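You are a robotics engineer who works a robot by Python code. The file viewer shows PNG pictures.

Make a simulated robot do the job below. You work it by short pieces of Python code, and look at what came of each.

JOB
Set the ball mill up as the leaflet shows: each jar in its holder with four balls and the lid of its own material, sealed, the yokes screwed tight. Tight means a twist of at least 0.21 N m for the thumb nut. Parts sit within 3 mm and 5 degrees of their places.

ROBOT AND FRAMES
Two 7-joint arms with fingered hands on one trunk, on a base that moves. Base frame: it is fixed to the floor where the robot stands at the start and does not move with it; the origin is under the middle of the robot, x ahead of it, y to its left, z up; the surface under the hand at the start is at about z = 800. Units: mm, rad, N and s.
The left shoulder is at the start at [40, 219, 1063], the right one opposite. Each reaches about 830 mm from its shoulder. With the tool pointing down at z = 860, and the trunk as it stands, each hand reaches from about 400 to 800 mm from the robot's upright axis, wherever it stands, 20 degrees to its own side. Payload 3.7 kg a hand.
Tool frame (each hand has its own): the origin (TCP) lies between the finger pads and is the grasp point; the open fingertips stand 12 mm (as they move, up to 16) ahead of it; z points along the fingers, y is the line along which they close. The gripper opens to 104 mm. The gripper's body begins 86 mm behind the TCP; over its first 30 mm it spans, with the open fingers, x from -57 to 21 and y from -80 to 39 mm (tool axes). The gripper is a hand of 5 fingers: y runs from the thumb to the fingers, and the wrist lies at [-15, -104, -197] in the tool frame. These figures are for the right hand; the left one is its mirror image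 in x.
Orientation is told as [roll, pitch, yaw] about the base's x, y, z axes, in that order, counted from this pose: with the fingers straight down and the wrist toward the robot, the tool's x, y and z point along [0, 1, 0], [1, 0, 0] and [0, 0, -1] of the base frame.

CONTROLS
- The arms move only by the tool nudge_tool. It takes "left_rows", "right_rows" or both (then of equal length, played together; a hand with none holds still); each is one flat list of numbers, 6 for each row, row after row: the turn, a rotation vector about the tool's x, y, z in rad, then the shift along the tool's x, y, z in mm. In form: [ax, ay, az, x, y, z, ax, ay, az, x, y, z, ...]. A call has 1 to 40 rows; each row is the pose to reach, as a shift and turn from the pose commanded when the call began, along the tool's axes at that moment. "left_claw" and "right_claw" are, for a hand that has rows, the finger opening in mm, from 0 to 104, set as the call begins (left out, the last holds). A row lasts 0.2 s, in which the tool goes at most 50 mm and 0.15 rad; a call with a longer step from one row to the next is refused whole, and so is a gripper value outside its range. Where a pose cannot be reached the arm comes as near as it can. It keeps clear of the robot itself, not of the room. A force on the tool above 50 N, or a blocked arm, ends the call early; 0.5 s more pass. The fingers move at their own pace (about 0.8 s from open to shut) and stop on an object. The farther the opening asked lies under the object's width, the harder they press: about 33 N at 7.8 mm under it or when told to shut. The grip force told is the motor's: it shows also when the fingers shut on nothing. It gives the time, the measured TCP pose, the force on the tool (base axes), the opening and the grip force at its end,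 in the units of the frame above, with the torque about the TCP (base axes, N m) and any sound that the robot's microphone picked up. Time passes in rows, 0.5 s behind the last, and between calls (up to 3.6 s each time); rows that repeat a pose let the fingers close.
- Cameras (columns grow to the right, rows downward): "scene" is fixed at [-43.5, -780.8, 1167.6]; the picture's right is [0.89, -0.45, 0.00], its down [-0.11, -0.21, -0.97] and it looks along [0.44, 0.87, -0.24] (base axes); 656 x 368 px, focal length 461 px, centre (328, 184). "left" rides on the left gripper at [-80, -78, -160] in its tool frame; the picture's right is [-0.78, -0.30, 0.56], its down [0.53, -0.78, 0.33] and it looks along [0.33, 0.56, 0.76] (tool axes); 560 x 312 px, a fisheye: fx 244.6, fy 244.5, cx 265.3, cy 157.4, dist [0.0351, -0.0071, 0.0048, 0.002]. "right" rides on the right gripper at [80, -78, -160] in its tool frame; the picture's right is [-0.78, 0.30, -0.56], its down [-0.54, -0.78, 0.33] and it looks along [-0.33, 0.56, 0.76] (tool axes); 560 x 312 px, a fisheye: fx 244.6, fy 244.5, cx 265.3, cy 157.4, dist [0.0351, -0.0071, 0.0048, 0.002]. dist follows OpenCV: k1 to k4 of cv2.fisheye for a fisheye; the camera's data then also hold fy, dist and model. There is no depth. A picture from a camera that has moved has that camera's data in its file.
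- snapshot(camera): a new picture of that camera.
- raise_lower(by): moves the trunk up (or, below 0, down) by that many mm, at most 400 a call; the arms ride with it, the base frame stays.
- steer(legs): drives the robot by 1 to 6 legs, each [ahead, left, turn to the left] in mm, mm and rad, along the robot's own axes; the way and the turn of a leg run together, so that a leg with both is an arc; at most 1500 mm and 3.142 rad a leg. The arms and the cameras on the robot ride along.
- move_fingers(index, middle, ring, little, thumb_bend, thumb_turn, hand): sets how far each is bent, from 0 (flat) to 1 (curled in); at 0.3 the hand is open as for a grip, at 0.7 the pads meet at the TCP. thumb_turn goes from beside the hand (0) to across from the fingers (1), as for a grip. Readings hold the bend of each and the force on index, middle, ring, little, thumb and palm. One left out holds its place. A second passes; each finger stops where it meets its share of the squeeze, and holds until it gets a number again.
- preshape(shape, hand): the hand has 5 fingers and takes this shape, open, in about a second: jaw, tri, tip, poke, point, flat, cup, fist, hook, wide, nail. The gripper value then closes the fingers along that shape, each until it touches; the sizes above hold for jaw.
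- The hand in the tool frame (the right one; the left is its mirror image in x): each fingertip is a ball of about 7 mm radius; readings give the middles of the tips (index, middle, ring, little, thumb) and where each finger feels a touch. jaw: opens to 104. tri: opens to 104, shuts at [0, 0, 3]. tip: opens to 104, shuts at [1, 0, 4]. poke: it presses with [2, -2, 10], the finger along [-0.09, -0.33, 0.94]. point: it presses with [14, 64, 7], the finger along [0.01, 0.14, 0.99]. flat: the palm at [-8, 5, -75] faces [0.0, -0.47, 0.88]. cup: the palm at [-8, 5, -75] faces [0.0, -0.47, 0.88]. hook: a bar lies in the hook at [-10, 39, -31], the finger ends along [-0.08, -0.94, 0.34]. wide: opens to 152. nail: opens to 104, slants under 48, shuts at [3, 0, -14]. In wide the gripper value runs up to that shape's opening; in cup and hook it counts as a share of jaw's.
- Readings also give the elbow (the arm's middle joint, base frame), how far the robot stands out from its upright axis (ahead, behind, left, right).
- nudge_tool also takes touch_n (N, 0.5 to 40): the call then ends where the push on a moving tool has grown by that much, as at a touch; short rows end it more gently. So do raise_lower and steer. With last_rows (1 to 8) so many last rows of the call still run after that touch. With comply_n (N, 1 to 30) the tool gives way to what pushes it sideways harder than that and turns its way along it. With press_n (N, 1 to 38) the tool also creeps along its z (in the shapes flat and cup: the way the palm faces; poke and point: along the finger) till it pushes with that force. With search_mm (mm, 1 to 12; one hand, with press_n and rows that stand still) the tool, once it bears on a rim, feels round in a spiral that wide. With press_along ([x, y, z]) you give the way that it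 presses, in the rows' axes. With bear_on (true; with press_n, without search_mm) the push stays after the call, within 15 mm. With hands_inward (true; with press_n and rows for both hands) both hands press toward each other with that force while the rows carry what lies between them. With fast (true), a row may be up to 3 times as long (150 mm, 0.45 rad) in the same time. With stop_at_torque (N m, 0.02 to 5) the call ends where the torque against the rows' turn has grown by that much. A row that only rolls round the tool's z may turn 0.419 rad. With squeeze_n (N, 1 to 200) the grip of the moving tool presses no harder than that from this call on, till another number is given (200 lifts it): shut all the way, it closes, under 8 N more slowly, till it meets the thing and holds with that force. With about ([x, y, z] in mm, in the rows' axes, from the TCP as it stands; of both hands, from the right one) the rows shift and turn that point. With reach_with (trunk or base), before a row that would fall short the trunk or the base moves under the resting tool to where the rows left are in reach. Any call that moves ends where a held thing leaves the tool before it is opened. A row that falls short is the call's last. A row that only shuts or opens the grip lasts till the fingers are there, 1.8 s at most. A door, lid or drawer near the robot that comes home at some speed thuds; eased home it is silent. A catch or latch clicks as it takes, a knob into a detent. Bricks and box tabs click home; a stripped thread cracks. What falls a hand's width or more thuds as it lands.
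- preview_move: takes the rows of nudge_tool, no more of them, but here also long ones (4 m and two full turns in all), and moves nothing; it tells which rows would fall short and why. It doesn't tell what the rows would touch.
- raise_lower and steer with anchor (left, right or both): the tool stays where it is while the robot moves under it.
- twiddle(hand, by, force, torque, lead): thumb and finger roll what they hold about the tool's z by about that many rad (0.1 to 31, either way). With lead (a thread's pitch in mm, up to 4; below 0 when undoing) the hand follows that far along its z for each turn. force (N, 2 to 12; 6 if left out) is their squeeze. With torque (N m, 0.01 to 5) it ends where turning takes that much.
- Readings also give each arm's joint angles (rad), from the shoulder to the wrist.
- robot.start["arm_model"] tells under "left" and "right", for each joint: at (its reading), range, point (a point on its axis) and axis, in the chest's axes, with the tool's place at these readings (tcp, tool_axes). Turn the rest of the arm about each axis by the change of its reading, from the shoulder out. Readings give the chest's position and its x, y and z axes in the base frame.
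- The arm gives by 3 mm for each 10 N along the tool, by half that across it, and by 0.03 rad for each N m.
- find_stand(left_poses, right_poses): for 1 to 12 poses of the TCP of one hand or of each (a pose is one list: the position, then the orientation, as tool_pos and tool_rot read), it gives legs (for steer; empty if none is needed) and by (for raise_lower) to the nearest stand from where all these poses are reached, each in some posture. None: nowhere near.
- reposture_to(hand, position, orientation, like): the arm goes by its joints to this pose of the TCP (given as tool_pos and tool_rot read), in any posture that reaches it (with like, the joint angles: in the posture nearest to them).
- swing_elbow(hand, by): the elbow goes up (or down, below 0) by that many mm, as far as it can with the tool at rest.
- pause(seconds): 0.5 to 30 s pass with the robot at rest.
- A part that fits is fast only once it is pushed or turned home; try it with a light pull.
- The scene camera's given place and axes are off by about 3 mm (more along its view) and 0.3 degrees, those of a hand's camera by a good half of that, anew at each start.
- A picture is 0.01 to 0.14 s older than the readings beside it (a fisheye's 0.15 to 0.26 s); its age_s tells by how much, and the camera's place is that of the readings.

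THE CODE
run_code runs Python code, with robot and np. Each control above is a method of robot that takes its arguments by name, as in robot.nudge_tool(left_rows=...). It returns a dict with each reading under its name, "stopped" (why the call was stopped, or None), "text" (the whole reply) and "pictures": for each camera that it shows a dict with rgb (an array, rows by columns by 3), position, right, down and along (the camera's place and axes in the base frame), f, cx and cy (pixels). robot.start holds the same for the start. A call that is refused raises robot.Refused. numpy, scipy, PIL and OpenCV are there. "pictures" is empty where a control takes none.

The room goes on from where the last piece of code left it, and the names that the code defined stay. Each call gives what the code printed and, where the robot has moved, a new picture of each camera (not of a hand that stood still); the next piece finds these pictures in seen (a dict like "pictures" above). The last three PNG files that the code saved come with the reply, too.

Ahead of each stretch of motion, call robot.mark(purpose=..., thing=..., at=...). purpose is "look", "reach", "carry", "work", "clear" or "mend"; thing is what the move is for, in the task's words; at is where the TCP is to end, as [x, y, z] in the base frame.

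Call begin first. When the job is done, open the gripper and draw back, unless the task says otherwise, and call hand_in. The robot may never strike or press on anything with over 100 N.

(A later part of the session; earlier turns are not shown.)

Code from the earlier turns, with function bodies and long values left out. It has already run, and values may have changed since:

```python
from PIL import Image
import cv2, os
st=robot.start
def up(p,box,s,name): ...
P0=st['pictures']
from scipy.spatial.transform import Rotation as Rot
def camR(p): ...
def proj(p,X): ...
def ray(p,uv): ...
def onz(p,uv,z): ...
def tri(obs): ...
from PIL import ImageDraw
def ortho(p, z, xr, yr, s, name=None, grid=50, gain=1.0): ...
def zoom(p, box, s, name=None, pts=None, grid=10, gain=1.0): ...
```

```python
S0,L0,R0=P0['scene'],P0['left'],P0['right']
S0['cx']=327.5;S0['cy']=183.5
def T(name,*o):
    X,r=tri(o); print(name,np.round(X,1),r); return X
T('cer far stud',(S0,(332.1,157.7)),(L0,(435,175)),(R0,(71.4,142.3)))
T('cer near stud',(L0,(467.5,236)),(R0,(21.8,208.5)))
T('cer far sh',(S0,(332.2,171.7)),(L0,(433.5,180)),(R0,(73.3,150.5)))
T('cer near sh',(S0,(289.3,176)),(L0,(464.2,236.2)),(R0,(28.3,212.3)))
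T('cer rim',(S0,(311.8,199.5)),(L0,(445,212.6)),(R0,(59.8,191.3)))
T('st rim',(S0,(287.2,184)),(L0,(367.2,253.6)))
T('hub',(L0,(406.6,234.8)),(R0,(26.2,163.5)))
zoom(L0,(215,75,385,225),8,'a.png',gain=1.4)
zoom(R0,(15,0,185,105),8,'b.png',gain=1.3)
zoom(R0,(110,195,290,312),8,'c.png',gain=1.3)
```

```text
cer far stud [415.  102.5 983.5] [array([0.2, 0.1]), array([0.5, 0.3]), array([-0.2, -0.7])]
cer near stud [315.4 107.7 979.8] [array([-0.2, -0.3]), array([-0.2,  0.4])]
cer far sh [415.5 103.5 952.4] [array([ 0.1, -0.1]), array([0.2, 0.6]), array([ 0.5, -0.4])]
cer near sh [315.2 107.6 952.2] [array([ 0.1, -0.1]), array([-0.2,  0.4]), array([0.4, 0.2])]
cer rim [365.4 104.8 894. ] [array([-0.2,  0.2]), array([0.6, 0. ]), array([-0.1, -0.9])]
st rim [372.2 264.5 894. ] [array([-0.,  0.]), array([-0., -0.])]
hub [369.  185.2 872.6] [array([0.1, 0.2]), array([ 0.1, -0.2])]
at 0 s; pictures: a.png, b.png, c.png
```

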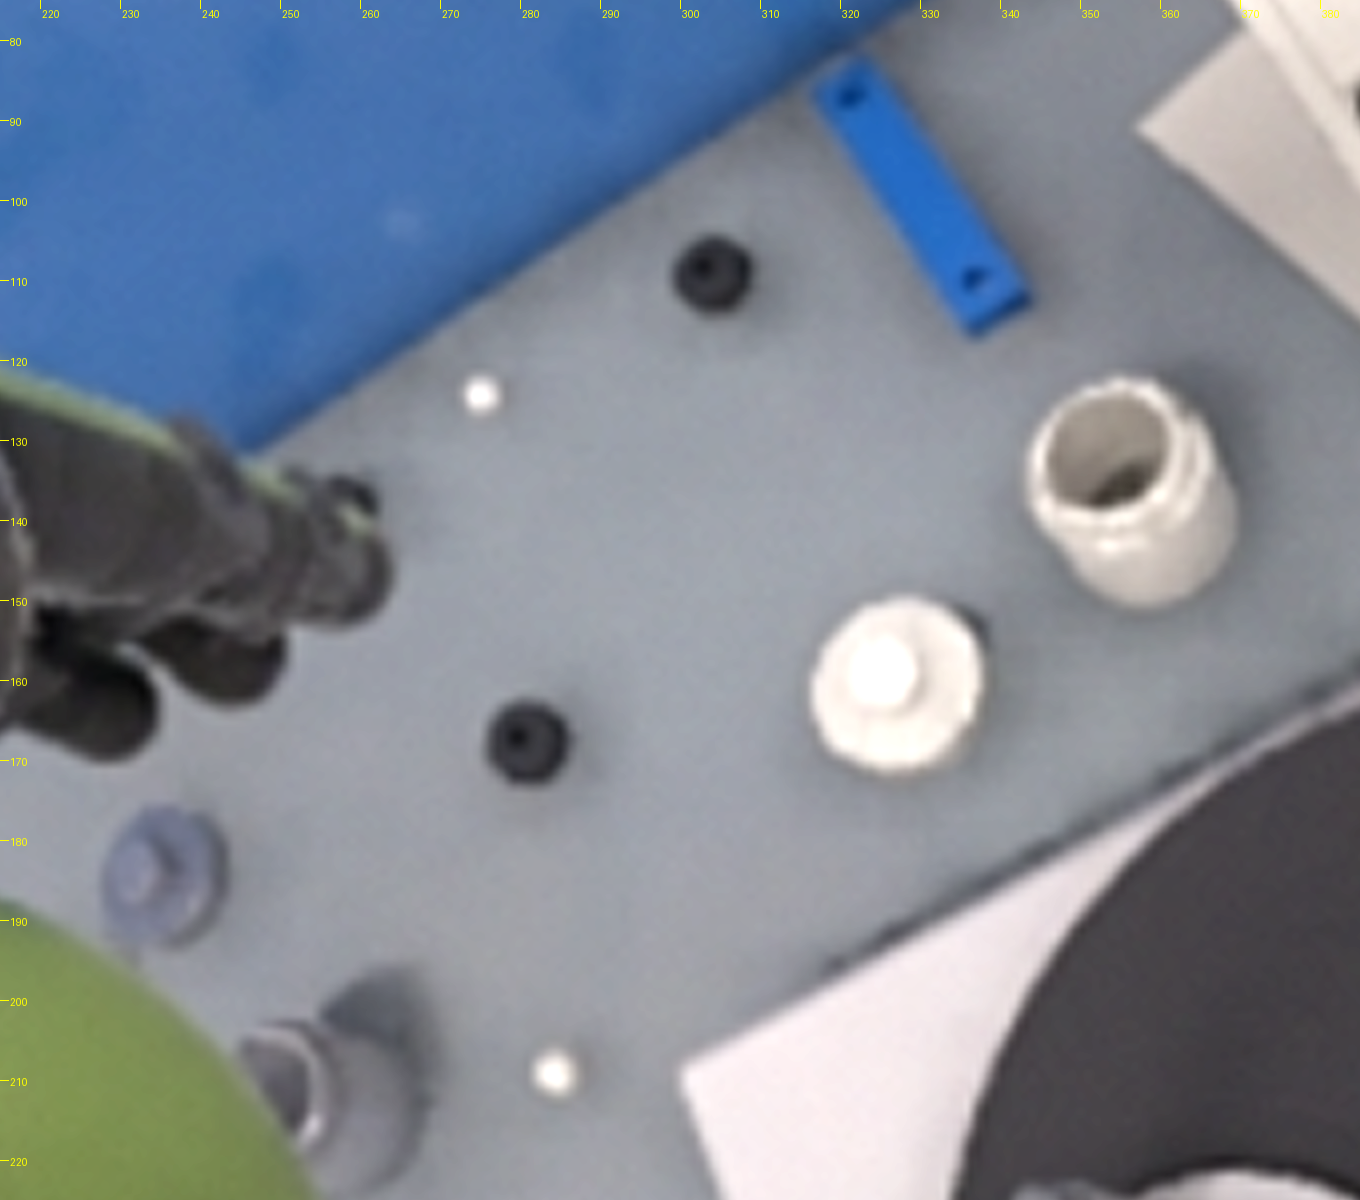

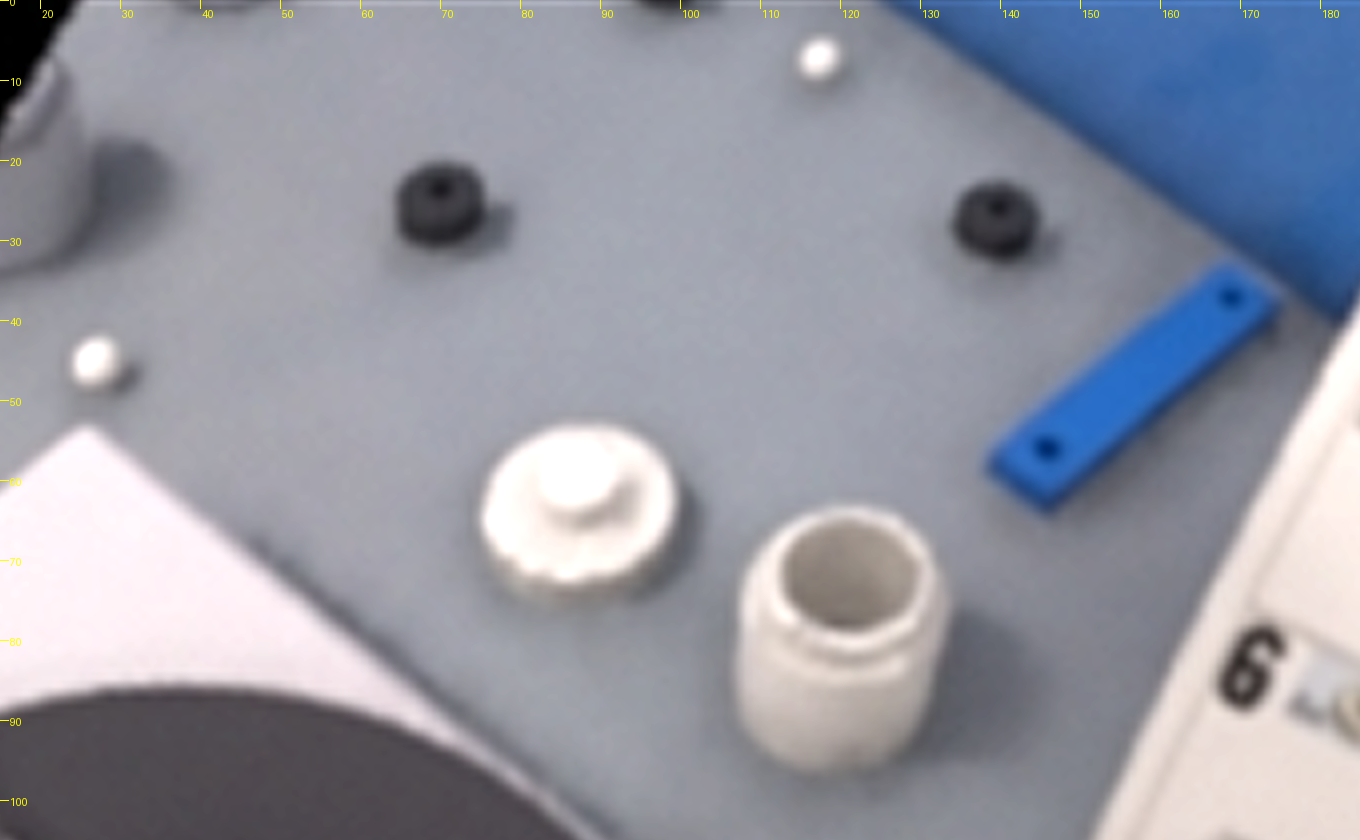

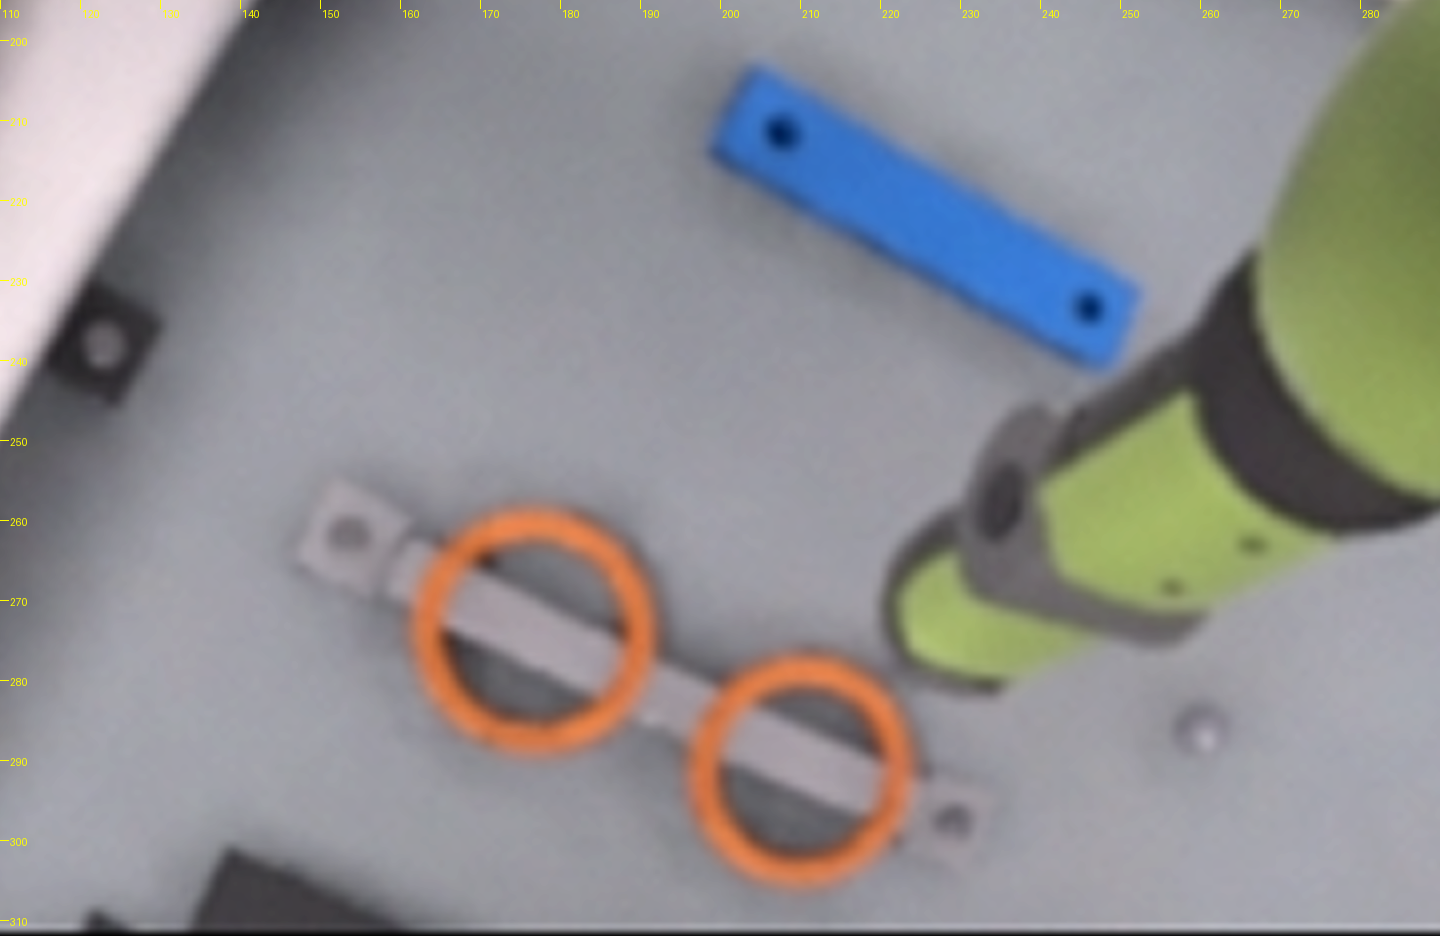

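```python
T('cer jar mouth',(S0,(393.8,195.4)),(L0,(353.5,131)),(R0,(121.3,71.6)))
T('cer lid knob',(S0,(372.1,197.8)),(L0,(325.3,158.7)),(R0,(87,59.3)))
T('nutA',(S0,(366.9,190.8)),(L0,(281,167.8)),(R0,(70.2,25.4)))
T('nutB',(S0,(397,183.4)),(L0,(304.2,109.2)),(R0,(139.6,27.6)))
T('nutAtop',(L0,(279.9,167)),(R0,(70.1,23.3)))
T('nutBtop',(L0,(302.9,108.3)),(R0,(139.8,25.5)))
T('ball far',(S0,(412,188)),(L0,(275,124.2)),(R0,(117.4,7.2)))
T('ball mid',(L0,(284.3,209.1)),(R0,(27,45)))
T('st lid knob',(S0,(352.3,174.8)),(L0,(232.5,183.7)))
T('st jar mouth',(S0,(325,173)),(L0,(247.5,211)))
T('yoke2 far',(L0,(321.4,86.8)),(R0,(168.9,37)))
T('yoke2 near',(L0,(336.8,109.4)),(R0,(145.8,55.9)))
T('yoke1 l',(S0,(427.3,265)),(R0,(207.7,211.4)))
T('yoke1 r',(S0,(463.8,287)),(R0,(246.2,233.4)))
T('ring1',(S0,(360,279.3)),(R0,(176.8,273.8)))
T('ring2',(S0,(381.3,298.7)),(R0,(210.2,291.2)))
T('sball1',(S0,(452.2,326.3)),(R0,(260.2,286.2)))
T('screw',(S0,(399.2,315.5)),(R0,(229.1,297.5)))
T('nutD',(S0,(272.5,183.4)),(L0,(245.3,275.6)))
T('leaf corner',(S0,(400,229)),(L0,(407.5,133.8)),(R0,(141.5,130.5)))
T('leaf TL',(S0,(445.8,114)),(R0,(213,-3)))
T('leaf TR',(S0,(643.6,131)),(R0,(374.5,113)))
for uv in [(300,94),(250,130),(325,77)]: print(onz(L0,uv,800).round(1))
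for uv in [(287.8,298),(296.8,309.5),(311.3,293),(321,304)]: print('tray',onz(S0,uv,813).round(1))
print(onz(S0,(503.5,309.7),807))
for uv in [(205,255),(265,355)]: print('edge',onz(S0,uv,800).round(1))
zoom(S0,(255,255,420,350),8,'a.png',gain=1.6)
zoom(S0,(405,250,520,340),10,'b.png',gain=1.4)
zoom(L0,(440,50,560,260),6,'c.png',gain=1.4)
```

```text
cer jar mouth [627.8 169.7 855.6] [array([-0.5,  0.2]), array([0.3, 0.4]), array([ 0.8, -0.8])]
cer lid knob [622.6 264.7 826.5] [array([-0.4,  0.2]), array([0.3, 0.5]), array([ 0.8, -0.9])]
nutA [682.1 387.9 810.8] [array([-0.3,  0.2]), array([0.3, 0.2]), array([ 0.4, -0.7])]
nutB [723.7 234.7 877.4] [array([11.8, -4.9]), array([6.6, 5.5]), array([-10.3,  -2. ])]
nutAtop [682.3 388.6 816.4] [array([0.2, 0.5]), array([ 0.4, -0.4])]
nutBtop [804.8 251.7 817.1] [array([0.3, 0.7]), array([ 0.6, -0.6])]
ball far [823.7 350.4 811.4] [array([-0.4,  0.4]), array([0.5, 0.4]), array([ 0.8, -1. ])]
ball mid [572.5 427.1 804. ] [array([0.2, 0.4]), array([ 0.4, -0.4])]
st lid knob [723.  549.7 825.1] [array([-0.3,  0.1]), array([-0. , -0.3])]
st jar mouth [600.4 508.6 851.9] [array([ 0.2, -0. ]), array([0. , 0.3])]
yoke2 far [835.4 171.2 812.3] [array([0.3, 0.7]), array([ 0.6, -0.5])]
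yoke2 near [734.2 173.3 813.8] [array([0.4, 0.9]), array([ 0.8, -0.8])]
yoke1 l [ 489.5 -141.6  811.4] [array([-0.8,  0.3]), array([ 0.6, -0.4])]
yoke1 r [ 487.  -242.1  811. ] [array([-0.8,  0.3]), array([ 0.6, -0.3])]
ring1 [ 346.9 -134.9  810.3] [array([-0.3,  0. ]), array([ 0.2, -0.2])]
ring2 [ 341.  -211.6  809.9] [array([-0.5,  0.1]), array([ 0.3, -0.2])]
sball1 [ 390.4 -322.5  805.6] [array([-1.1,  0.4]), array([ 0.6, -0.4])]
screw [ 342.6 -259.2  803.6] [array([-0.5,  0.1]), array([ 0.3, -0.2])]
nutD [452.8 601.9 813.7] [array([-0.7, -0. ]), array([ 0.1, -0.8])]
leaf corner [569.3  62.5 805.8] [array([-1.8,  0.6]), array([ 0. , -0.2]), array([ 1.6, -1. ])]
leaf TL [ 708.4   82.7 1067.4] [array([-0.5,  0.5]), array([ 0.9, -0.5])]
leaf TR [ 783.8 -325.9 1066.2] [array([-1.3,  1.9]), array([ 1.4, -0.6])]
[877.5 237.9 800. ]
[881.5 442.8 800. ]
[874.  143.1 800. ]
tray [ 205.6 -146.7  813. ]
tray [ 204.  -187.2  813. ]
tray [ 246.6 -148.1  813. ]
tray [ 244.6 -188.5  813. ]
[ 495.06920718 -322.98931448  807.        ]
edge [132.4 126.1 800. ]
edge [ 127.6 -257.8  800. ]
at 0 s; pictures: a.png, b.png, c.png
```

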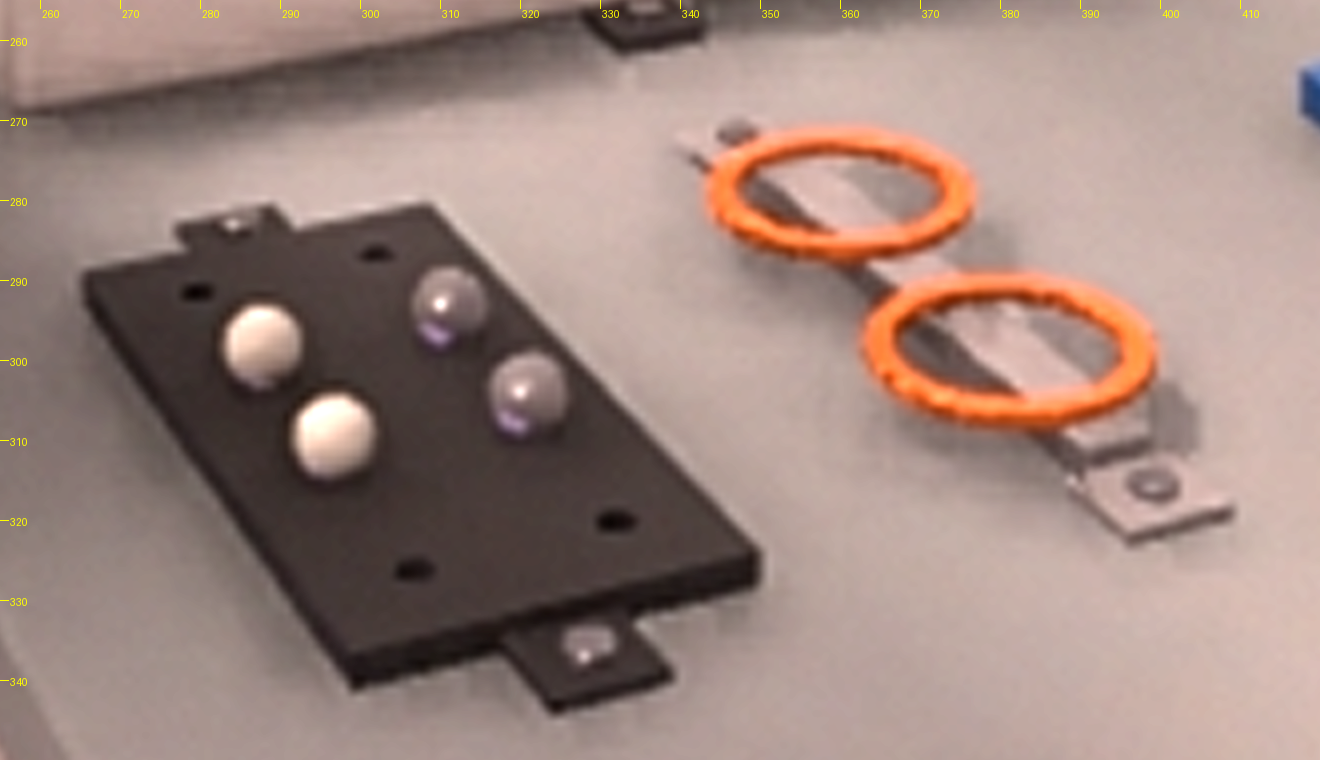

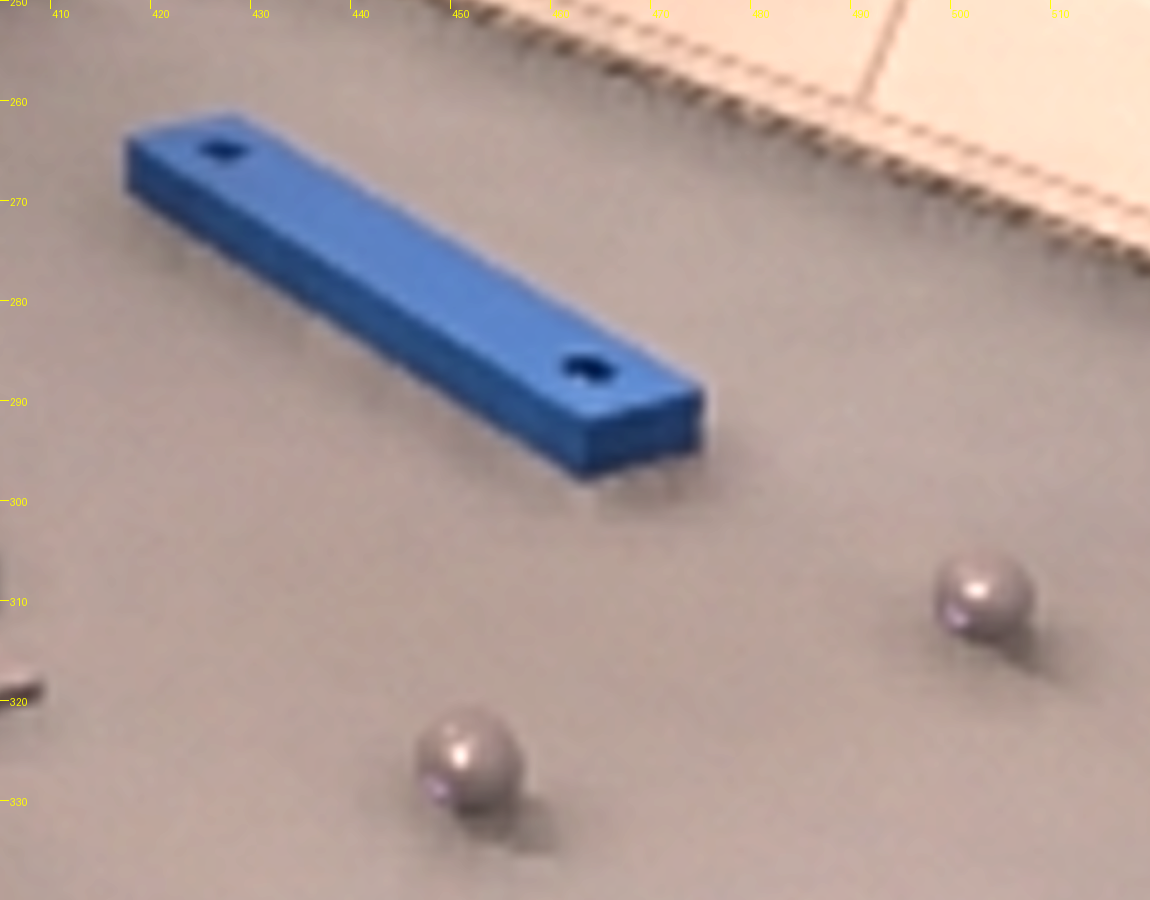

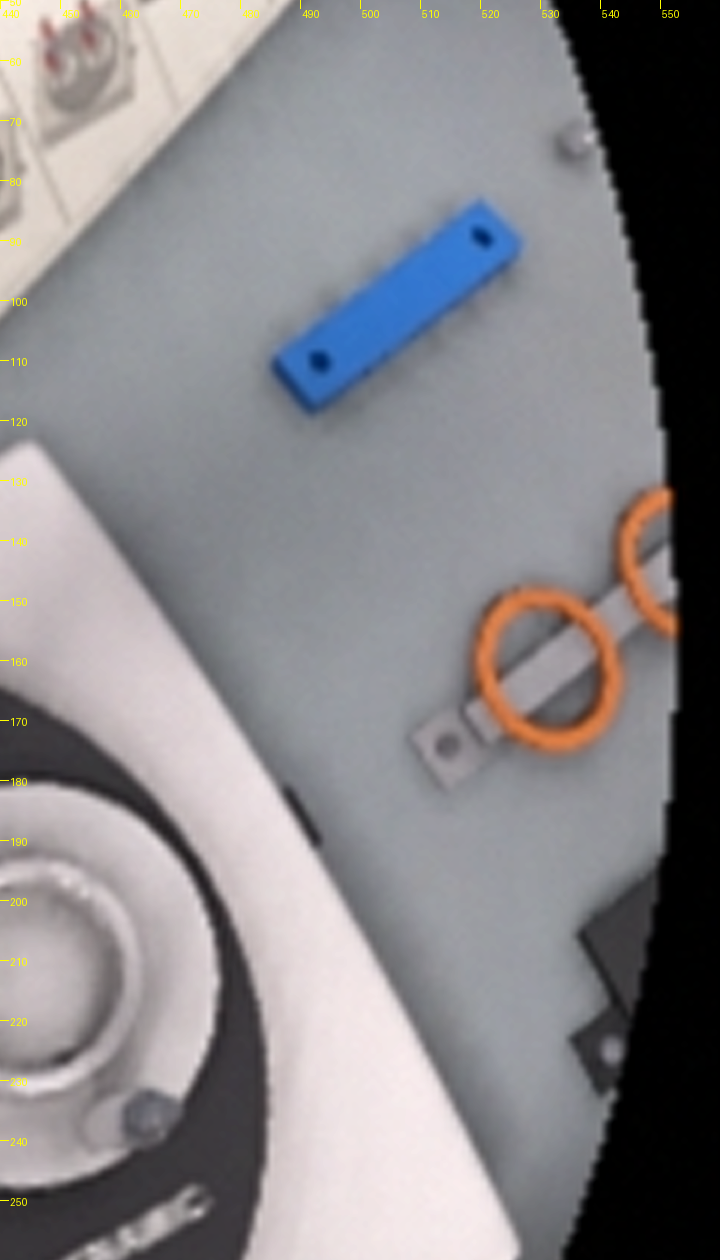

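```python
AM=st['arm_model']
B0=np.array([[0,1,0],[1,0,0],[0,0,-1.]]).T
def rpy2R(r): return Rot.from_euler('xyz',r).as_matrix()@B0
def R2rpy(R): return Rot.from_matrix(R@B0.T).as_euler('xyz')
def Rz(a): return Rot.from_euler('z',a).as_matrix()
def rod(a,t):
    K=np.array([[0,-a[2],a[1]],[a[2],0,-a[0]],[-a[1],a[0],0]]); return np.eye(3)+np.sin(t)*K+(1-np.cos(t))*K@K
MD={}
for h in AM:
    m=AM[h]; ax=np.array(m['axis']); ax/=np.linalg.norm(ax,axis=1)[:,None]
    MD[h]=dict(at=np.array(m['at']),ax=ax,pt=np.array(m['point']),tcp=np.array(m['tcp']),R=Rot.from_matrix(np.array(m['tool_axes']).T).as_matrix(),rng=np.array(m['range']))
def fk(h,q):
    m=MD[h];R=np.eye(3);t=np.zeros(3);P=[];A=[]
    for i in range(7):
        P.append(R@m['pt'][i]+t);A.append(R@m['ax'][i])
        r=rod(m['ax'][i],q[i]-m['at'][i]); t=t+R@(m['pt'][i]-r@m['pt'][i]); R=R@r
    return R@m['tcp']+t,R@m['R'],np.array(P),np.array(A)
def ik(h,p,R,q0,it=60,w=0.0,mar=0.03):
    # p,R in chest frame
    m=MD[h];q=np.array(q0,float);lo=m['rng'][:,0]+mar;hi=m['rng'][:,1]-mar;mid=(lo+hi)/2;half=(hi-lo)/2
    for k in range(it):
        x,Rc,P,A=fk(h,q)
        e=np.r_[(p-x)/300,Rot.from_matrix(R@Rc.T).as_rotvec()]
        J=np.vstack([np.cross(A,x-P).T/300,A.T])
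        act=np.ones(7,bool)
        for _ in range(3):
            Ja=J*act; Ji=Ja.T@np.linalg.inv(Ja@Ja.T+1e-4*np.eye(6))
            g=-w*((q-mid)/half)**5*(k<it-8)
            dq=Ji@e+(np.eye(7)-Ji@Ja)@(g*act)
            bad=act&(((q>=hi-1e-9)&(dq>0))|((q<=lo+1e-9)&(dq<0)))
            if not bad.any():break
            act&=~bad
        n=np.abs(dq).max()
        if n>0.4:dq*=0.4/n
        q=np.clip(q+dq,lo,hi)
        if n<1e-3 and (w==0 or k>5):break
    x,Rc,P,A=fk(h,q)
    return q,np.linalg.norm(p-x),np.linalg.norm(Rot.from_matrix(R@Rc.T).as_rotvec()),P
def chest(base,zc=1062.7): return np.array([base[0]-1.3,base[1]-0.4,zc]),Rz(base[2])
rs=np.random.RandomState(0)
def ikbest(h,p,rpy,base=(0,0,0),zc=1062.7,n=8,seeds=None):
    c,Rc=chest(base,zc); pc=Rc.T@(np.array(p,float)-c); R=Rc.T@rpy2R(rpy); m=MD[h]; out=[]
    sd=seeds if seeds is not None else [m['at']]+[rs.uniform(m['rng'][:,0],m['rng'][:,1])*0.7 for _ in range(n)]
    for q0 in sd:
        q,e,er,P=ik(h,pc,R,q0,w=0.3)
        if e<1 and er<0.01:
            mar=np.minimum(q-m['rng'][:,0],m['rng'][:,1]-q).min()
            out.append((round(mar,2),q.round(2),(Rc@P[3]+c).round(0)))
    out.sort(key=lambda a:-a[0]); return out
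for h in('left','right'):
    print(h,fk(h,st[h+'_joint angles'])[0]+st['chest position'])
for nm,p,y in [('jar',(600,508,830),0),('hold',(372,264,910),0),('hold',(372,264,910),-0.8),('hold',(372,264,910),-1.57),('holdc',(365,105,910),-1.57),('holdc',(365,105,910),-0.8),('nut',(315,107,990),0),('nut',(315,107,990),-1.0)]:
  for zc in (1063,1230):
    o=ikbest('left',p,(0,0,y),zc=zc); print(nm,p,y,zc,o[:3])
for uv in [(212,255),(212,200),(95,275),(160,275),(185,300),(150,320)]:
    d=ray(S0,uv); print(uv,(S0['position']+d*(-120-S0['position'][1])/d[1]).round(0))
```

```text
left [ 415.18467239  258.60429092 1204.14728843]
right [ 415.44054963  -90.84958277 1129.94703298]
jar (600, 508, 830) 0 1063 [(np.float64(0.79), array([ 0.95,  0.88, -0.45,  1.03,  1.02, -1.21, -0.18]), array([218., 458., 959.])), (np.float64(0.53), array([ 1.31,  0.13,  1.24,  1.02, -0.59, -1.41, -1.07]), array([341., 276., 989.])), (np.float64(0.52), array([1.65, 0.12, 1.86, 1.02, 1.98, 1.13, 1.82]), array([ 350.,  275., 1084.]))]
jar (600, 508, 830) 0 1230 [(np.float64(0.67), array([ 0.78,  0.46,  0.36,  0.7 ,  0.43, -1.05, -0.67]), array([ 249.,  364., 1044.])), (np.float64(0.67), array([ 0.91,  0.29,  0.91,  0.7 , -0.04, -1.09, -0.92]), array([ 282.,  324., 1057.])), (np.float64(0.67), array([ 0.82,  0.76, -0.59,  0.7 ,  1.17, -0.81, -0.38]), array([ 223.,  429., 1082.]))]
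hold (372, 264, 910) 0 1063 [(np.float64(0.05), array([-0.31,  2.  ,  0.35,  2.46,  1.2 , -0.98,  1.28]), array([  97.,  503., 1191.])), (np.float64(0.05), array([-0.31,  2.  ,  0.35,  2.46,  1.2 , -0.98,  1.28]), array([  97.,  503., 1191.])), (np.float64(0.05), array([ 1.18,  1.35, -0.95,  2.46,  1.14, -1.47,  1.06]), array([ 120.,  524., 1043.]))]
hold (372, 264, 910) 0 1230 [(np.float64(0.15), array([ 0.63,  1.3 , -1.08,  2.37,  0.5 , -1.15,  1.21]), array([ 105.,  519., 1155.])), (np.float64(0.14), array([-1.  ,  2.17,  0.3 ,  2.37,  0.31, -0.87,  1.95]), array([ 202.,  477., 1314.])), (np.float64(0.14), array([-0.07,  0.72, -0.1 ,  2.37,  0.44, -1.49,  0.55]), array([ 42., 425., 989.]))]
hold (372, 264, 910) -0.8 1063 [(np.float64(0.28), array([-0.28,  1.79,  0.33,  2.23,  1.83, -0.83, -0.11]), array([  77.,  526., 1131.])), (np.float64(0.28), array([-0.27,  1.8 ,  0.31,  2.23,  1.84, -0.82, -0.12]), array([  77.,  526., 1134.])), (np.float64(0.28), array([ 0.67,  1.39, -0.43,  2.23,  1.64, -1.21, -0.04]), array([  93.,  528., 1024.]))]
hold (372, 264, 910) -0.8 1230 [(np.float64(0.37), array([-0.01,  1.04, -0.13,  2.15,  1.2 , -1.11, -0.26]), array([  55.,  490., 1067.])), (np.float64(0.37), array([ 0.  ,  1.09, -0.18,  2.15,  1.22, -1.06, -0.24]), array([  58.,  498., 1082.])), (np.float64(0.37), array([ 0.01,  1.11, -0.2 ,  2.15,  1.22, -1.04, -0.23]), array([  59.,  500., 1086.]))]
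hold (372, 264, 910) -1.57 1063 [(np.float64(0.59), array([ 1.31,  1.29, -1.12,  1.92,  2.09, -1.4 , -0.94]), array([ 142.,  518., 1046.])), (np.float64(0.54), array([ 1.1 ,  1.25, -0.86,  1.92,  2.04, -1.47, -0.9 ]), array([ 146.,  514., 1023.])), (np.float64(0.53), array([ 1.08,  1.24, -0.84,  1.92,  2.03, -1.48, -0.9 ]), array([ 147.,  514., 1022.]))]
hold (372, 264, 910) -1.57 1230 [(np.float64(0.67), array([ 1.07,  1.26, -1.37,  1.85, -1.18,  1.03,  1.93]), array([ 142.,  514., 1178.])), (np.float64(0.66), array([ 0.67,  1.19, -0.88,  1.85,  1.82, -1.18, -1.15]), array([ 130.,  507., 1136.])), (np.float64(0.66), array([ 0.56,  1.15, -0.72,  1.85,  1.77, -1.25, -1.13]), array([ 126.,  502., 1118.]))]
holdc (365, 105, 910) -1.57 1063 [(np.float64(0.44), array([ 1.32,  0.9 , -1.11,  2.08,  1.82, -1.29, -0.43]), array([ 245.,  455., 1019.])), (np.float64(0.44), array([ 1.29,  0.89, -1.08,  2.08,  1.81, -1.3 , -0.42]), array([ 245.,  453., 1015.])), (np.float64(0.44), array([ 1.39,  0.92, -1.2 ,  2.08,  1.85, -1.24, -0.44]), array([ 243.,  459., 1034.]))]
holdc (365, 105, 910) -1.57 1230 [(np.float64(0.51), array([ 0.76,  0.83, -0.99,  2.  ,  1.45, -1.18, -0.64]), array([ 202.,  441., 1075.])), (np.float64(0.51), array([ 0.73,  0.81, -0.94,  2.  ,  1.43, -1.21, -0.65]), array([ 199.,  437., 1067.])), (np.float64(0.49), array([ 1.26,  0.92, -1.61,  2.  , -1.5 ,  0.83,  2.51]), array([ 236.,  458., 1166.]))]
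holdc (365, 105, 910) -0.8 1063 [(np.float64(0.15), array([-0.72,  2.34,  0.78,  2.36,  1.43, -0.58,  0.78]), array([ 199.,  437., 1228.])), (np.float64(0.15), array([ 1.69,  0.99, -1.52,  2.36, -1.79,  1.09, -2.49]), array([ 226.,  473., 1087.])), (np.float64(0.15), array([ 1.73,  0.99, -1.56,  2.36, -1.79,  1.07, -2.48]), array([ 225.,  473., 1094.]))]
holdc (365, 105, 910) -0.8 1230 [(np.float64(0.24), array([ 0.64,  0.88, -1.  ,  2.27,  0.77, -1.15,  0.41]), array([ 176.,  452., 1065.])), (np.float64(0.24), array([ 0.49,  0.8 , -0.82,  2.27,  0.76, -1.24,  0.3 ]), array([ 160.,  436., 1034.])), (np.float64(0.24), array([ 1.24,  0.96, -1.69,  2.27, -2.4 ,  0.88, -2.4 ]), array([ 224.,  467., 1165.]))]
nut (315, 107, 990) 0 1063 []
nut (315, 107, 990) 0 1230 []
nut (315, 107, 990) -1.0 1063 [(np.float64(0.13), array([-0.53,  2.19,  0.95,  2.38,  1.99, -0.76,  0.28]), array([ 148.,  466., 1228.])), (np.float64(0.13), array([ 1.62,  0.99, -1.08,  2.38,  1.71, -1.33,  0.46]), array([ 226.,  474., 1083.])), (np.float64(0.13), array([ 1.69,  1.01, -1.16,  2.38,  1.72, -1.28,  0.45]), array([ 220.,  477., 1094.]))]
nut (315, 107, 990) -1.0 1230 [(np.float64(0.04), array([-0.9 ,  2.35,  0.59,  2.48,  0.81, -0.44,  1.05]), array([ 229.,  435., 1362.])), (np.float64(0.04), array([ 1.26,  1.07, -1.43,  2.48,  1.1 , -1.01,  0.46]), array([ 199.,  487., 1182.])), (np.float64(0.04), array([ 0.88,  1.  , -1.01,  2.48,  1.1 , -1.21,  0.35]), array([ 187.,  476., 1121.]))]
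(212, 255) [  95. -120.  898.]
(212, 200) [ 100. -120.  983.]
(95, 275) [ -64. -120.  898.]
(160, 275) [  19. -120.  881.]
(185, 300) [  51. -120.  834.]
(150, 320) [  -0. -120.  814.]
at 0 s; pictures: none, as the robot has not moved
```

```python
def fs(**k):
    r=robot.find_stand(**k); print(k,'->',r['text'])
fs(left_poses=[[824,350,808,0,0,0]])
fs(left_poses=[[805,252,808,0,0,0]])
fs(left_poses=[[600,508,830,0,0,0],[372,264,910,0,0,-1.57],[628,170,830,0,0,0],[365,105,910,0,0,-1.57]])
fs(right_poses=[[205,-147,813,0,0,0]])
fs(right_poses=[[205,-147,813,0,0,1.57],[372,264,950,0,0,1.57]])
fs(left_poses=[[315,107,990,0,0,0]])
```

```text
{'left_poses': [[824, 350, 808, 0, 0, 0]]} -> legs: [[150.0, 150.0, 0.0], [0.0, 0.0, -0.524]]
by: 100.0
{'left_poses': [[805, 252, 808, 0, 0, 0]]} -> legs: [[150.0, 0.0, 0.0], [0.0, 0.0, -0.262]]
by: 100.0
{'left_poses': [[600, 508, 830, 0, 0, 0], [372, 264, 910, 0, 0, -1.57], [628, 170, 830, 0, 0, 0], [365, 105, 910, 0, 0, -1.57]]} -> legs: [[75.0, 0.0, 0.0]]
by: 0.0
{'right_poses': [[205, -147, 813, 0, 0, 0]]} -> legs: []
by: -300.0
{'right_poses': [[205, -147, 813, 0, 0, 1.57], [372, 264, 950, 0, 0, 1.57]]} -> legs: [[0.0, 75.0, 0.0]]
by: 100.0
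{'left_poses': [[315, 107, 990, 0, 0, 0]]} -> legs: []
by: 0.0
at 0 s; pictures: scene
```

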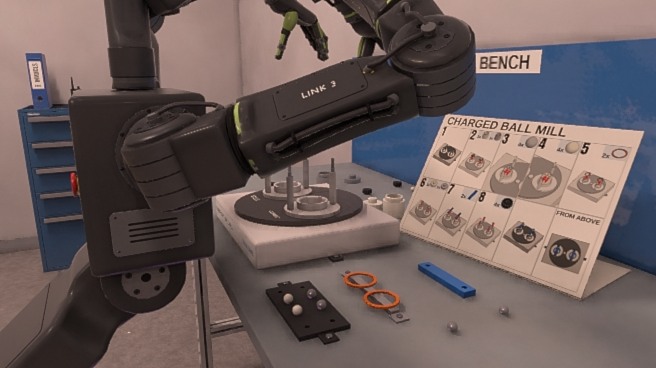

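```python
np.set_printoptions(suppress=True,linewidth=200,legacy='1.25')
def summ(h,p,yaws,base,zc):
    s=''
    for y in yaws:
        o=[a for a in ikbest(h,p,(0,0,y),base,zc,n=3) if a[2][2]>900]
        s+=' %4.1f:%s'%(y,('%.2f'%o[0][0]) if o else ' -- ')
    return s
for base,zc in [((0,0,0),1063),((0,0,0),1200),((-100,0,0),1130),((-100,60,0),1130)]:
    print(base,zc)
    for nm,p in [('tray',(205,-147,812)),('tray2',(246,-188,812)),('sb',(495,-323,812)),('ring',(345,-170,812)),('stjar',(372,264,950)),('cjar',(365,105,950))]:
        print('  R',nm,summ('right',p,(0,.4,.8,1.2,1.57,2.0),base,zc))
```

```text
(0, 0, 0) 1063
  R tray   0.0: --   0.4: --   0.8: --   1.2: --   1.6: --   2.0: -- 
  R tray2   0.0: --   0.4: --   0.8: --   1.2: --   1.6:0.05  2.0:0.18
  R sb   0.0:0.56  0.4:0.12  0.8:0.25  1.2:0.74  1.6:0.61  2.0:0.39
  R ring   0.0: --   0.4: --   0.8:0.09  1.2:0.24  1.6:0.24  2.0:0.54
  R stjar   0.0: --   0.4: --   0.8:0.12  1.2:0.18  1.6:0.16  2.0:0.05
  R cjar   0.0:0.37  0.4:0.50  0.8:0.53  1.2:0.37  1.6:0.65  2.0:0.57
(0, 0, 0) 1200
  R tray   0.0: --   0.4: --   0.8: --   1.2:0.05  1.6: --   2.0:0.25
  R tray2   0.0: --   0.4: --   0.8:0.07  1.2:0.17  1.6:0.27  2.0: -- 
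  R sb   0.0:0.75  0.4:0.70  0.8:0.95  1.2:0.83  1.6:0.74  2.0:0.48
  R ring   0.0:0.19  0.4:0.22  0.8:0.31  1.2:0.44  1.6:0.57  2.0:0.70
  R stjar   0.0: --   0.4: --   0.8:0.12  1.2:0.18  1.6:0.17  2.0:0.07
  R cjar   0.0:0.33  0.4:0.45  0.8:0.50  1.2:0.58  1.6:0.66  2.0:0.59
(-100, 0, 0) 1130
  R tray   0.0: --   0.4: --   0.8:0.04  1.2:0.17  1.6:0.30  2.0:0.44
  R tray2   0.0:0.04  0.4:0.08  0.8:0.19  1.2:0.33  1.6:0.47  2.0:0.04
  R sb   0.0:0.97  0.4:1.08  0.8:0.68  1.2:0.64  1.6: --   2.0: -- 
  R ring   0.0:0.37  0.4:0.42  0.8:0.53  1.2:0.69  1.6:0.84  2.0:0.74
  R stjar   0.0: --   0.4: --   0.8:0.09  1.2:0.10  1.6:0.03  2.0: -- 
  R cjar   0.0:0.40  0.4:0.53  0.8:0.61  1.2:0.03  1.6:0.57  2.0:0.45
(-100, 60, 0) 1130
  R tray   0.0: --   0.4: --   0.8:0.08  1.2:0.21  1.6:0.34  2.0:0.48
  R tray2   0.0:0.05  0.4:0.13  0.8:0.25  1.2:0.40  1.6:0.54  2.0:0.67
  R sb   0.0:1.16  0.4:1.05  0.8:0.86  1.2:0.31  1.6: --   2.0: -- 
  R ring   0.0:0.37  0.4:0.44  0.8:0.15  1.2:0.74  1.6:0.82  2.0:0.52
  R stjar   0.0:0.08  0.4:0.21  0.8:0.30  1.2:0.31  1.6:0.26  2.0:0.07
  R cjar   0.0:0.57  0.4:0.66  0.8:0.70  1.2:0.79  1.6: --   2.0:0.66
at 0 s; pictures: none, as the robot has not moved
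```

```python
from scipy.spatial.transform import Slerp
LOG=[]   # (tag, cam, picture, state)
cur=dict(st)
def upd(r,tag=None):
    global cur
    for k,v in r.items():
        if k not in('pictures','text'): cur[k]=v
    return r
def pose(h): return np.array(cur[h+'_tool_pos'],float),rpy2R(cur[h+'_tool_rot'])
def brief(r,h):
    print('t',r.get('time_s'),'stop',r.get('stopped'),'|',h,r[h+'_tool_pos'],r[h+'_tool_rot'],'F',r[h+'_wrist_force'],'T',r[h+'_torque'],'w',r[h+'_width'],'g',r[h+'_gripper_force'])
    print('   ff',r[h+'_finger forces'],'q',r[h+'_joint angles'],'elb',r[h+'_elbow'],'chest',r['chest position'])
    known=set(r.keys())
    ex=[l for l in r['text'].split('\n') if l.split(':')[0] not in st and l.strip()]
    if ex: print('   >>',' / '.join(ex))
def toR(o):
    o=np.asarray(o,float)
    if o.ndim==0: return rpy2R([0,0,float(o)])
    return rpy2R(o) if o.ndim==1 else o
def mkpath(p0,R0,wps,vmax=42,wmax=0.135,rad=30,vend=None,acc=16):
    # wps: list of (pos, orientation or None); corners are rounded; returns poses per row
    P=[np.array(p0,float)]+[np.array(w[0],float) for w in wps]; Rs=[R0]+[None if w[1] is None else toR(w[1]) for w in wps]
    L=np.r_[0,np.cumsum([max(np.linalg.norm(P[i+1]-P[i]),1e-3) for i in range(len(P)-1)])]
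    if Rs[-1] is None: Rs[-1]=[r for r in Rs if r is not None][-1]
    ki=[i for i in range(len(P)) if Rs[i] is not None]
    sl=Slerp(L[ki],Rot.from_matrix([Rs[i] for i in ki]))
    n=600; s=np.linspace(0,L[-1],n)
    X=np.stack([np.interp(s,L,[p[k] for p in P]) for k in range(3)],1)
    for i in range(1,len(P)-1):
        r=min(rad,0.5*(L[i]-L[i-1]),0.5*(L[i+1]-L[i])); m=(s>L[i]-r)&(s<L[i]+r)
        a=P[i]+(P[i-1]-P[i])*r/(L[i]-L[i-1]); b=P[i]+(P[i+1]-P[i])*r/(L[i+1]-L[i]); t=((s[m]-L[i]+r)/(2*r))[:,None]
        X[m]=(1-t)**2*a+2*t*(1-t)*P[i]+t**2*b
    Q=sl(np.clip(s,0,L[-1]))
    dl=np.maximum(np.linalg.norm(np.diff(X,axis=0),axis=1),(Q[1:]*Q[:-1].inv()).magnitude()*vmax/wmax)+1e-9
    U=np.r_[0,np.cumsum(dl)]; um=(U[1:]+U[:-1])/2
    v=np.minimum(vmax,np.minimum(np.sqrt(2*acc*um+4),np.sqrt(2*(vend or acc)*(U[-1]-um)+4)))
    Tt=np.r_[0,np.cumsum(dl/v)]; N=max(1,int(np.ceil(Tt[-1])))
    ss=np.interp(np.linspace(0,Tt[-1],N+1)[1:],Tt,s)
    return [(np.array([np.interp(x,s,X[:,k]) for k in range(3)]),sl(min(x,L[-1])).as_matrix()) for x in ss]
def rows_of(p0,R0,poses):
    out=[]
    for p,R in poses: out+=list(Rot.from_matrix(R0.T@R).as_rotvec())+list(R0.T@(p-p0))
    return [float(x) for x in out]
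def move(h,wps,claw=None,hold=0,lead=0,pv=False,pk={},**kw):
    p0,R0=pose(h); ps=[(p0,R0)]*lead+mkpath(p0,R0,wps,**pk); ps+=[ps[-1]]*hold
    rows=rows_of(p0,R0,ps)
    if pv:
        r=robot.preview_move(**{h+'_rows':rows}); print(len(ps),'rows:',r['text']); return r
    a={h+'_rows':rows}
    if claw is not None: a[h+'_claw']=claw
    r=robot.nudge_tool(**a,**kw); upd(r); brief(r,h)
    print('   err',(pose(h)[0]-ps[-1][0]).round(1),Rot.from_matrix(pose(h)[1]@ps[-1][1].T).as_rotvec().round(3),len(ps),'rows'); return r
def still(h,n=1,claw=None,**kw):
    a={h+'_rows':[0.]*6*n}
    if claw is not None: a[h+'_claw']=claw
    r=robot.nudge_tool(**a,**kw); upd(r); brief(r,h); return r
PIC={}
def snap(cam,tag):
    r=robot.snapshot(camera=cam); p=r['pictures'][cam]
    if cam=='scene': p['cx']=327.5;p['cy']=183.5
    else:
        p['tp'],p['tR']=pose(cam); p['tips']=np.array(cur[cam+'_fingertips'])
    p['cam']=cam; PIC[tag]=p; return p
for c,t in(('left','L0'),('right','R0')):
    P0[c]['tp'],P0[c]['tR']=pose(c);P0[c]['cam']=c;PIC[t]=P0[c]
S0['cam']='scene';PIC['S0']=S0
move('left',[((590,185,1000),None),((628,170,905),0.0)],pv=True)
robot.mark(purpose='reach',thing='ceramic jar',at=[628,170,836])
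r=upd(robot.preshape(shape='tri',hand='left')); print(r['left_fingertips'],r['left_bend'])
r=move('left',[((600,180,1000),None),((628,170,905),0.0)],claw=84)
print(r['text'])
```

```text
12 rows: left hand would fall short: row 11, 12 (row 11: joint 1, 2 at its end (1 is at the shoulder); short by 11.0 mm and 0.0 rad; another posture of the arm reaches the last pose; with reach_with the robot looks for a place from which the rows are in reach)
left fingertips at the last pose, as now bent (base frame): [[686.0, 164.0, 904.0], [687.0, 181.0, 903.0], [688.0, 198.0, 907.0], [685.0, 213.0, 926.0], [569.0, 170.0, 905.0]]
[[-7.8, 58.0, 2.7], [8.5, 59.4, 3.7], [25.6, -7.8, -52.4], [37.7, -9.6, -56.4], [0.6, -59.1, 2.3]] [0.31, 0.3, 0.93, 0.92, 0.3, 0.97]
t 3.8 stop None | left [623.0, 173.5, 934.0] [-0.004, -0.004, -0.003] F [0.2, -0.2, 0.1] T [0.02, -0.02, 0.01] w 86.6 g 0.0
   ff [0.0, 0.1, 0.1, 0.0, 0.0, 0.1] q [-1.15, 2.56, 1.133, 1.459, 1.417, -0.993, 0.965] elb [295.0, 376.8, 1168.8] chest [3.1, 1.3, 1062.8]
   >> left hand out of reach, approached as far as the arm can: row 11 (row 11: joint 1, 2 at its end (1 is at the shoulder); short by 19.0 mm and 0.0 rad) / left joints allow a turn about the tool's z of: [0.873, 0.0]
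   err [-5.   3.5 29. ] [-0.004 -0.004 -0.003] 12 rows
time_s: 3.8
left_tool_pos: [623.0, 173.5, 934.0]
left_tool_rot: [-0.004, -0.004, -0.003]
left_wrist_force: [0.2, -0.2, 0.1]
left_torque: [0.02, -0.02, 0.01]
left_width: 86.6
left_gripper_force: 0.0
left_shape: tri
left_bend: [0.38, 0.37, 0.95, 0.96, 0.36, 0.98]
left_finger forces: [0.0, 0.1, 0.1, 0.0, 0.0, 0.1]
left_fingertips: [[-8.9, 48.7, 3.6], [9.1, 50.3, 4.2], [25.1, -7.0, -55.3], [35.1, -8.3, -60.3], [-0.5, -49.8, 3.8]]
left_joint angles: [-1.15, 2.56, 1.133, 1.459, 1.417, -0.993, 0.965]
left_elbow: [295.0, 376.8, 1168.8]
left hand out of reach, approached as far as the arm can: row 11 (row 11: joint 1, 2 at its end (1 is at the shoulder); short by 19.0 mm and 0.0 rad)
right_tool_pos: [416.7, -89.2, 1127.8]
right_tool_rot: [-0.001, 0.001, 0.001]
right_wrist_force: [0.5, 0.3, 0.3]
right_torque: [0.01, 0.03, -0.01]
right_width: 103.4
right_gripper_force: 0.0
right_shape: jaw
right_bend: [0.3, 0.3, 0.3, 0.3, 0.3, 0.97]
right_finger forces: [0.0, 0.1, 0.0, 0.0, 0.1, 0.1]
right_fingertips: [[6.0, 57.9, 2.3], [-11.4, 59.1, 4.3], [-28.7, 58.4, -0.3], [-42.6, 56.7, -19.5], [1.1, -58.5, 2.1]]
right_joint angles: [1.922, 0.494, -1.042, 1.876, -1.721, 2.009, -1.864]
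right_elbow: [304.5, -355.2, 1172.7]
left joints allow a turn about the tool's z of: [0.873, 0.0]
trunk travel left (down, up): [-300.0, 171.0]
robot x, y, heading: [2.3, 0.5, 0.003]
stands out: [697.0, 397.0, 456.0, 427.0]
chest position: [3.1, 1.3, 1062.8]
chest axes: [[1.0, 0.0, -0.0022], [0.0, 1.0, -0.0004], [0.0022, 0.0004, 1.0]]
at 4 s; pictures: scene, left
```

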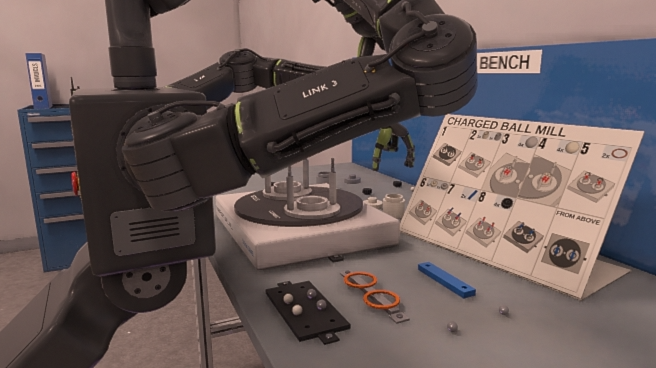

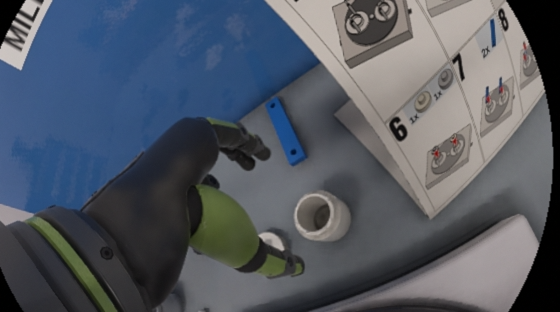

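```python
def chestnow():
    return np.array(cur['chest position'],float),Rot.from_matrix(np.array(cur['chest axes']).T).as_matrix()
def postures(h,p,o,n=40):
    c,Rc=chestnow(); m=MD[h]; out=[]
    for i in range(n):
        q,e,er,P=ik(h,Rc.T@(np.array(p,float)-c),Rc.T@toR(o),rs.uniform(m['rng'][:,0],m['rng'][:,1])*0.8,w=0)
        if e<1 and er<0.01:
            out.append((np.minimum(q-m['rng'][:,0],m['rng'][:,1]-q).min().round(2),q.round(2),(Rc@P[3]+c).round(0)))
    out.sort(key=lambda a:-a[0]);return out
def jpath(h,q1,n=9):
    c,Rc=chestnow(); q0=np.array(cur[h+'_joint angles'])
    for t in np.linspace(0,1,n):
        x,R,P,A=fk(h,q0+(q1-q0)*t); print('   ',(Rc@x+c).round(0),R2rpy(Rc@R).round(2),'elb',(Rc@P[3]+c).round(0))
for p in [(600,508,915),(628,170,915)]:
    o=[a for a in postures('left',p,0.0,60) if a[1][4]>0 and a[1][5]<0 and a[1][0]>0.3]
    for a in o[:8]:print(a)
    jpath('left',o[0][1])
```

```text
(0.95, array([ 1.63,  1.09, -1.48,  1.05,  1.55, -1.06, -0.04]), array([ 206.,  492., 1075.]))
(0.89, array([ 1.51,  1.08, -1.27,  1.05,  1.45, -1.12, -0.05]), array([ 209.,  490., 1059.]))
(0.88, array([ 1.74,  1.09, -1.68,  1.05,  1.65, -1.  , -0.05]), array([ 205.,  492., 1090.]))
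(0.87, array([ 1.47,  1.07, -1.21,  1.05,  1.42, -1.14, -0.05]), array([ 210.,  489., 1054.]))
(0.85, array([ 1.43,  1.06, -1.14,  1.05,  1.39, -1.16, -0.06]), array([ 211.,  488., 1048.]))
(0.82, array([ 1.4 ,  1.06, -1.07,  1.05,  1.35, -1.18, -0.06]), array([ 213.,  487., 1043.]))
(0.77, array([ 1.31,  1.03, -0.9 ,  1.05,  1.27, -1.24, -0.08]), array([ 217.,  483., 1030.]))
(0.63, array([ 1.15,  0.92, -0.52,  1.05,  1.04, -1.37, -0.14]), array([231., 467., 998.]))
    [623. 174. 935.] [-0. -0. -0.] elb [ 297.  379. 1168.]
    [ 624.  374. 1031.] [ 0.16 -0.15  0.24] elb [ 224.  429. 1219.]
    [ 556.  547. 1087.] [ 0.17 -0.23  0.48] elb [ 143.  472. 1228.]
    [ 466.  666. 1074.] [ 0.09 -0.2   0.67] elb [  77.  506. 1198.]
    [ 410.  718. 1003.] [-0.01 -0.1   0.75] elb [  43.  528. 1142.]
    [412. 706. 919.] [-0.11  0.01  0.68] elb [  50.  537. 1084.]
    [464. 649. 865.] [-0.17  0.06  0.5 ] elb [  91.  533. 1044.]
    [536. 575. 865.] [-0.15  0.05  0.25] elb [ 150.  518. 1040.]
    [600. 509. 917.] [-0.   -0.    0.01] elb [ 206.  492. 1075.]
(0.8, array([ 1.68,  0.62, -1.59,  1.44,  1.16, -1.2 ,  0.91]), array([ 311.,  386., 1093.]))
(0.78, array([ 1.65,  0.61, -1.54,  1.44,  1.14, -1.23,  0.89]), array([ 312.,  386., 1086.]))
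(0.75, array([ 1.61,  0.61, -1.47,  1.44,  1.1 , -1.26,  0.88]), array([ 313.,  386., 1076.]))
(0.71, array([ 1.56,  0.61, -1.4 ,  1.44,  1.06, -1.3 ,  0.86]), array([ 314.,  385., 1064.]))
(0.69, array([ 1.54,  0.6 , -1.35,  1.44,  1.04, -1.32,  0.84]), array([ 314.,  383., 1058.]))
(0.56, array([ 1.94,  0.57, -2.01,  1.44,  1.38, -0.97,  0.99]), array([ 304.,  374., 1157.]))
(0.56, array([ 1.94,  0.57, -2.  ,  1.44,  1.38, -0.97,  0.99]), array([ 304.,  374., 1156.]))
(0.56, array([ 1.37,  0.55, -1.09,  1.44,  0.89, -1.45,  0.75]), array([ 318.,  371., 1017.]))
    [623. 174. 935.] [-0. -0. -0.] elb [ 297.  379. 1168.]
    [ 613.  391. 1017.] [ 0.1  -0.15  0.34] elb [ 214.  443. 1211.]
    [ 535.  559. 1038.] [ 0.03 -0.19  0.67] elb [ 127.  493. 1201.]
    [460. 642. 979.] [-0.09 -0.08  0.88] elb [  69.  525. 1146.]
    [445. 629. 883.] [-0.21  0.09  0.92] elb [  60.  537. 1070.]
    [490. 536. 812.] [-0.31  0.23  0.77] elb [ 103.  527. 1007.]
    [556. 401. 802.] [-0.35  0.25  0.51] elb [178. 496. 985.]
    [604. 268. 844.] [-0.26  0.16  0.24] elb [ 258.  448. 1016.]
    [628. 173. 912.] [-0.    0.    0.01] elb [ 310.  388. 1092.]
at 4 s; pictures: none, as the robot has not moved
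```

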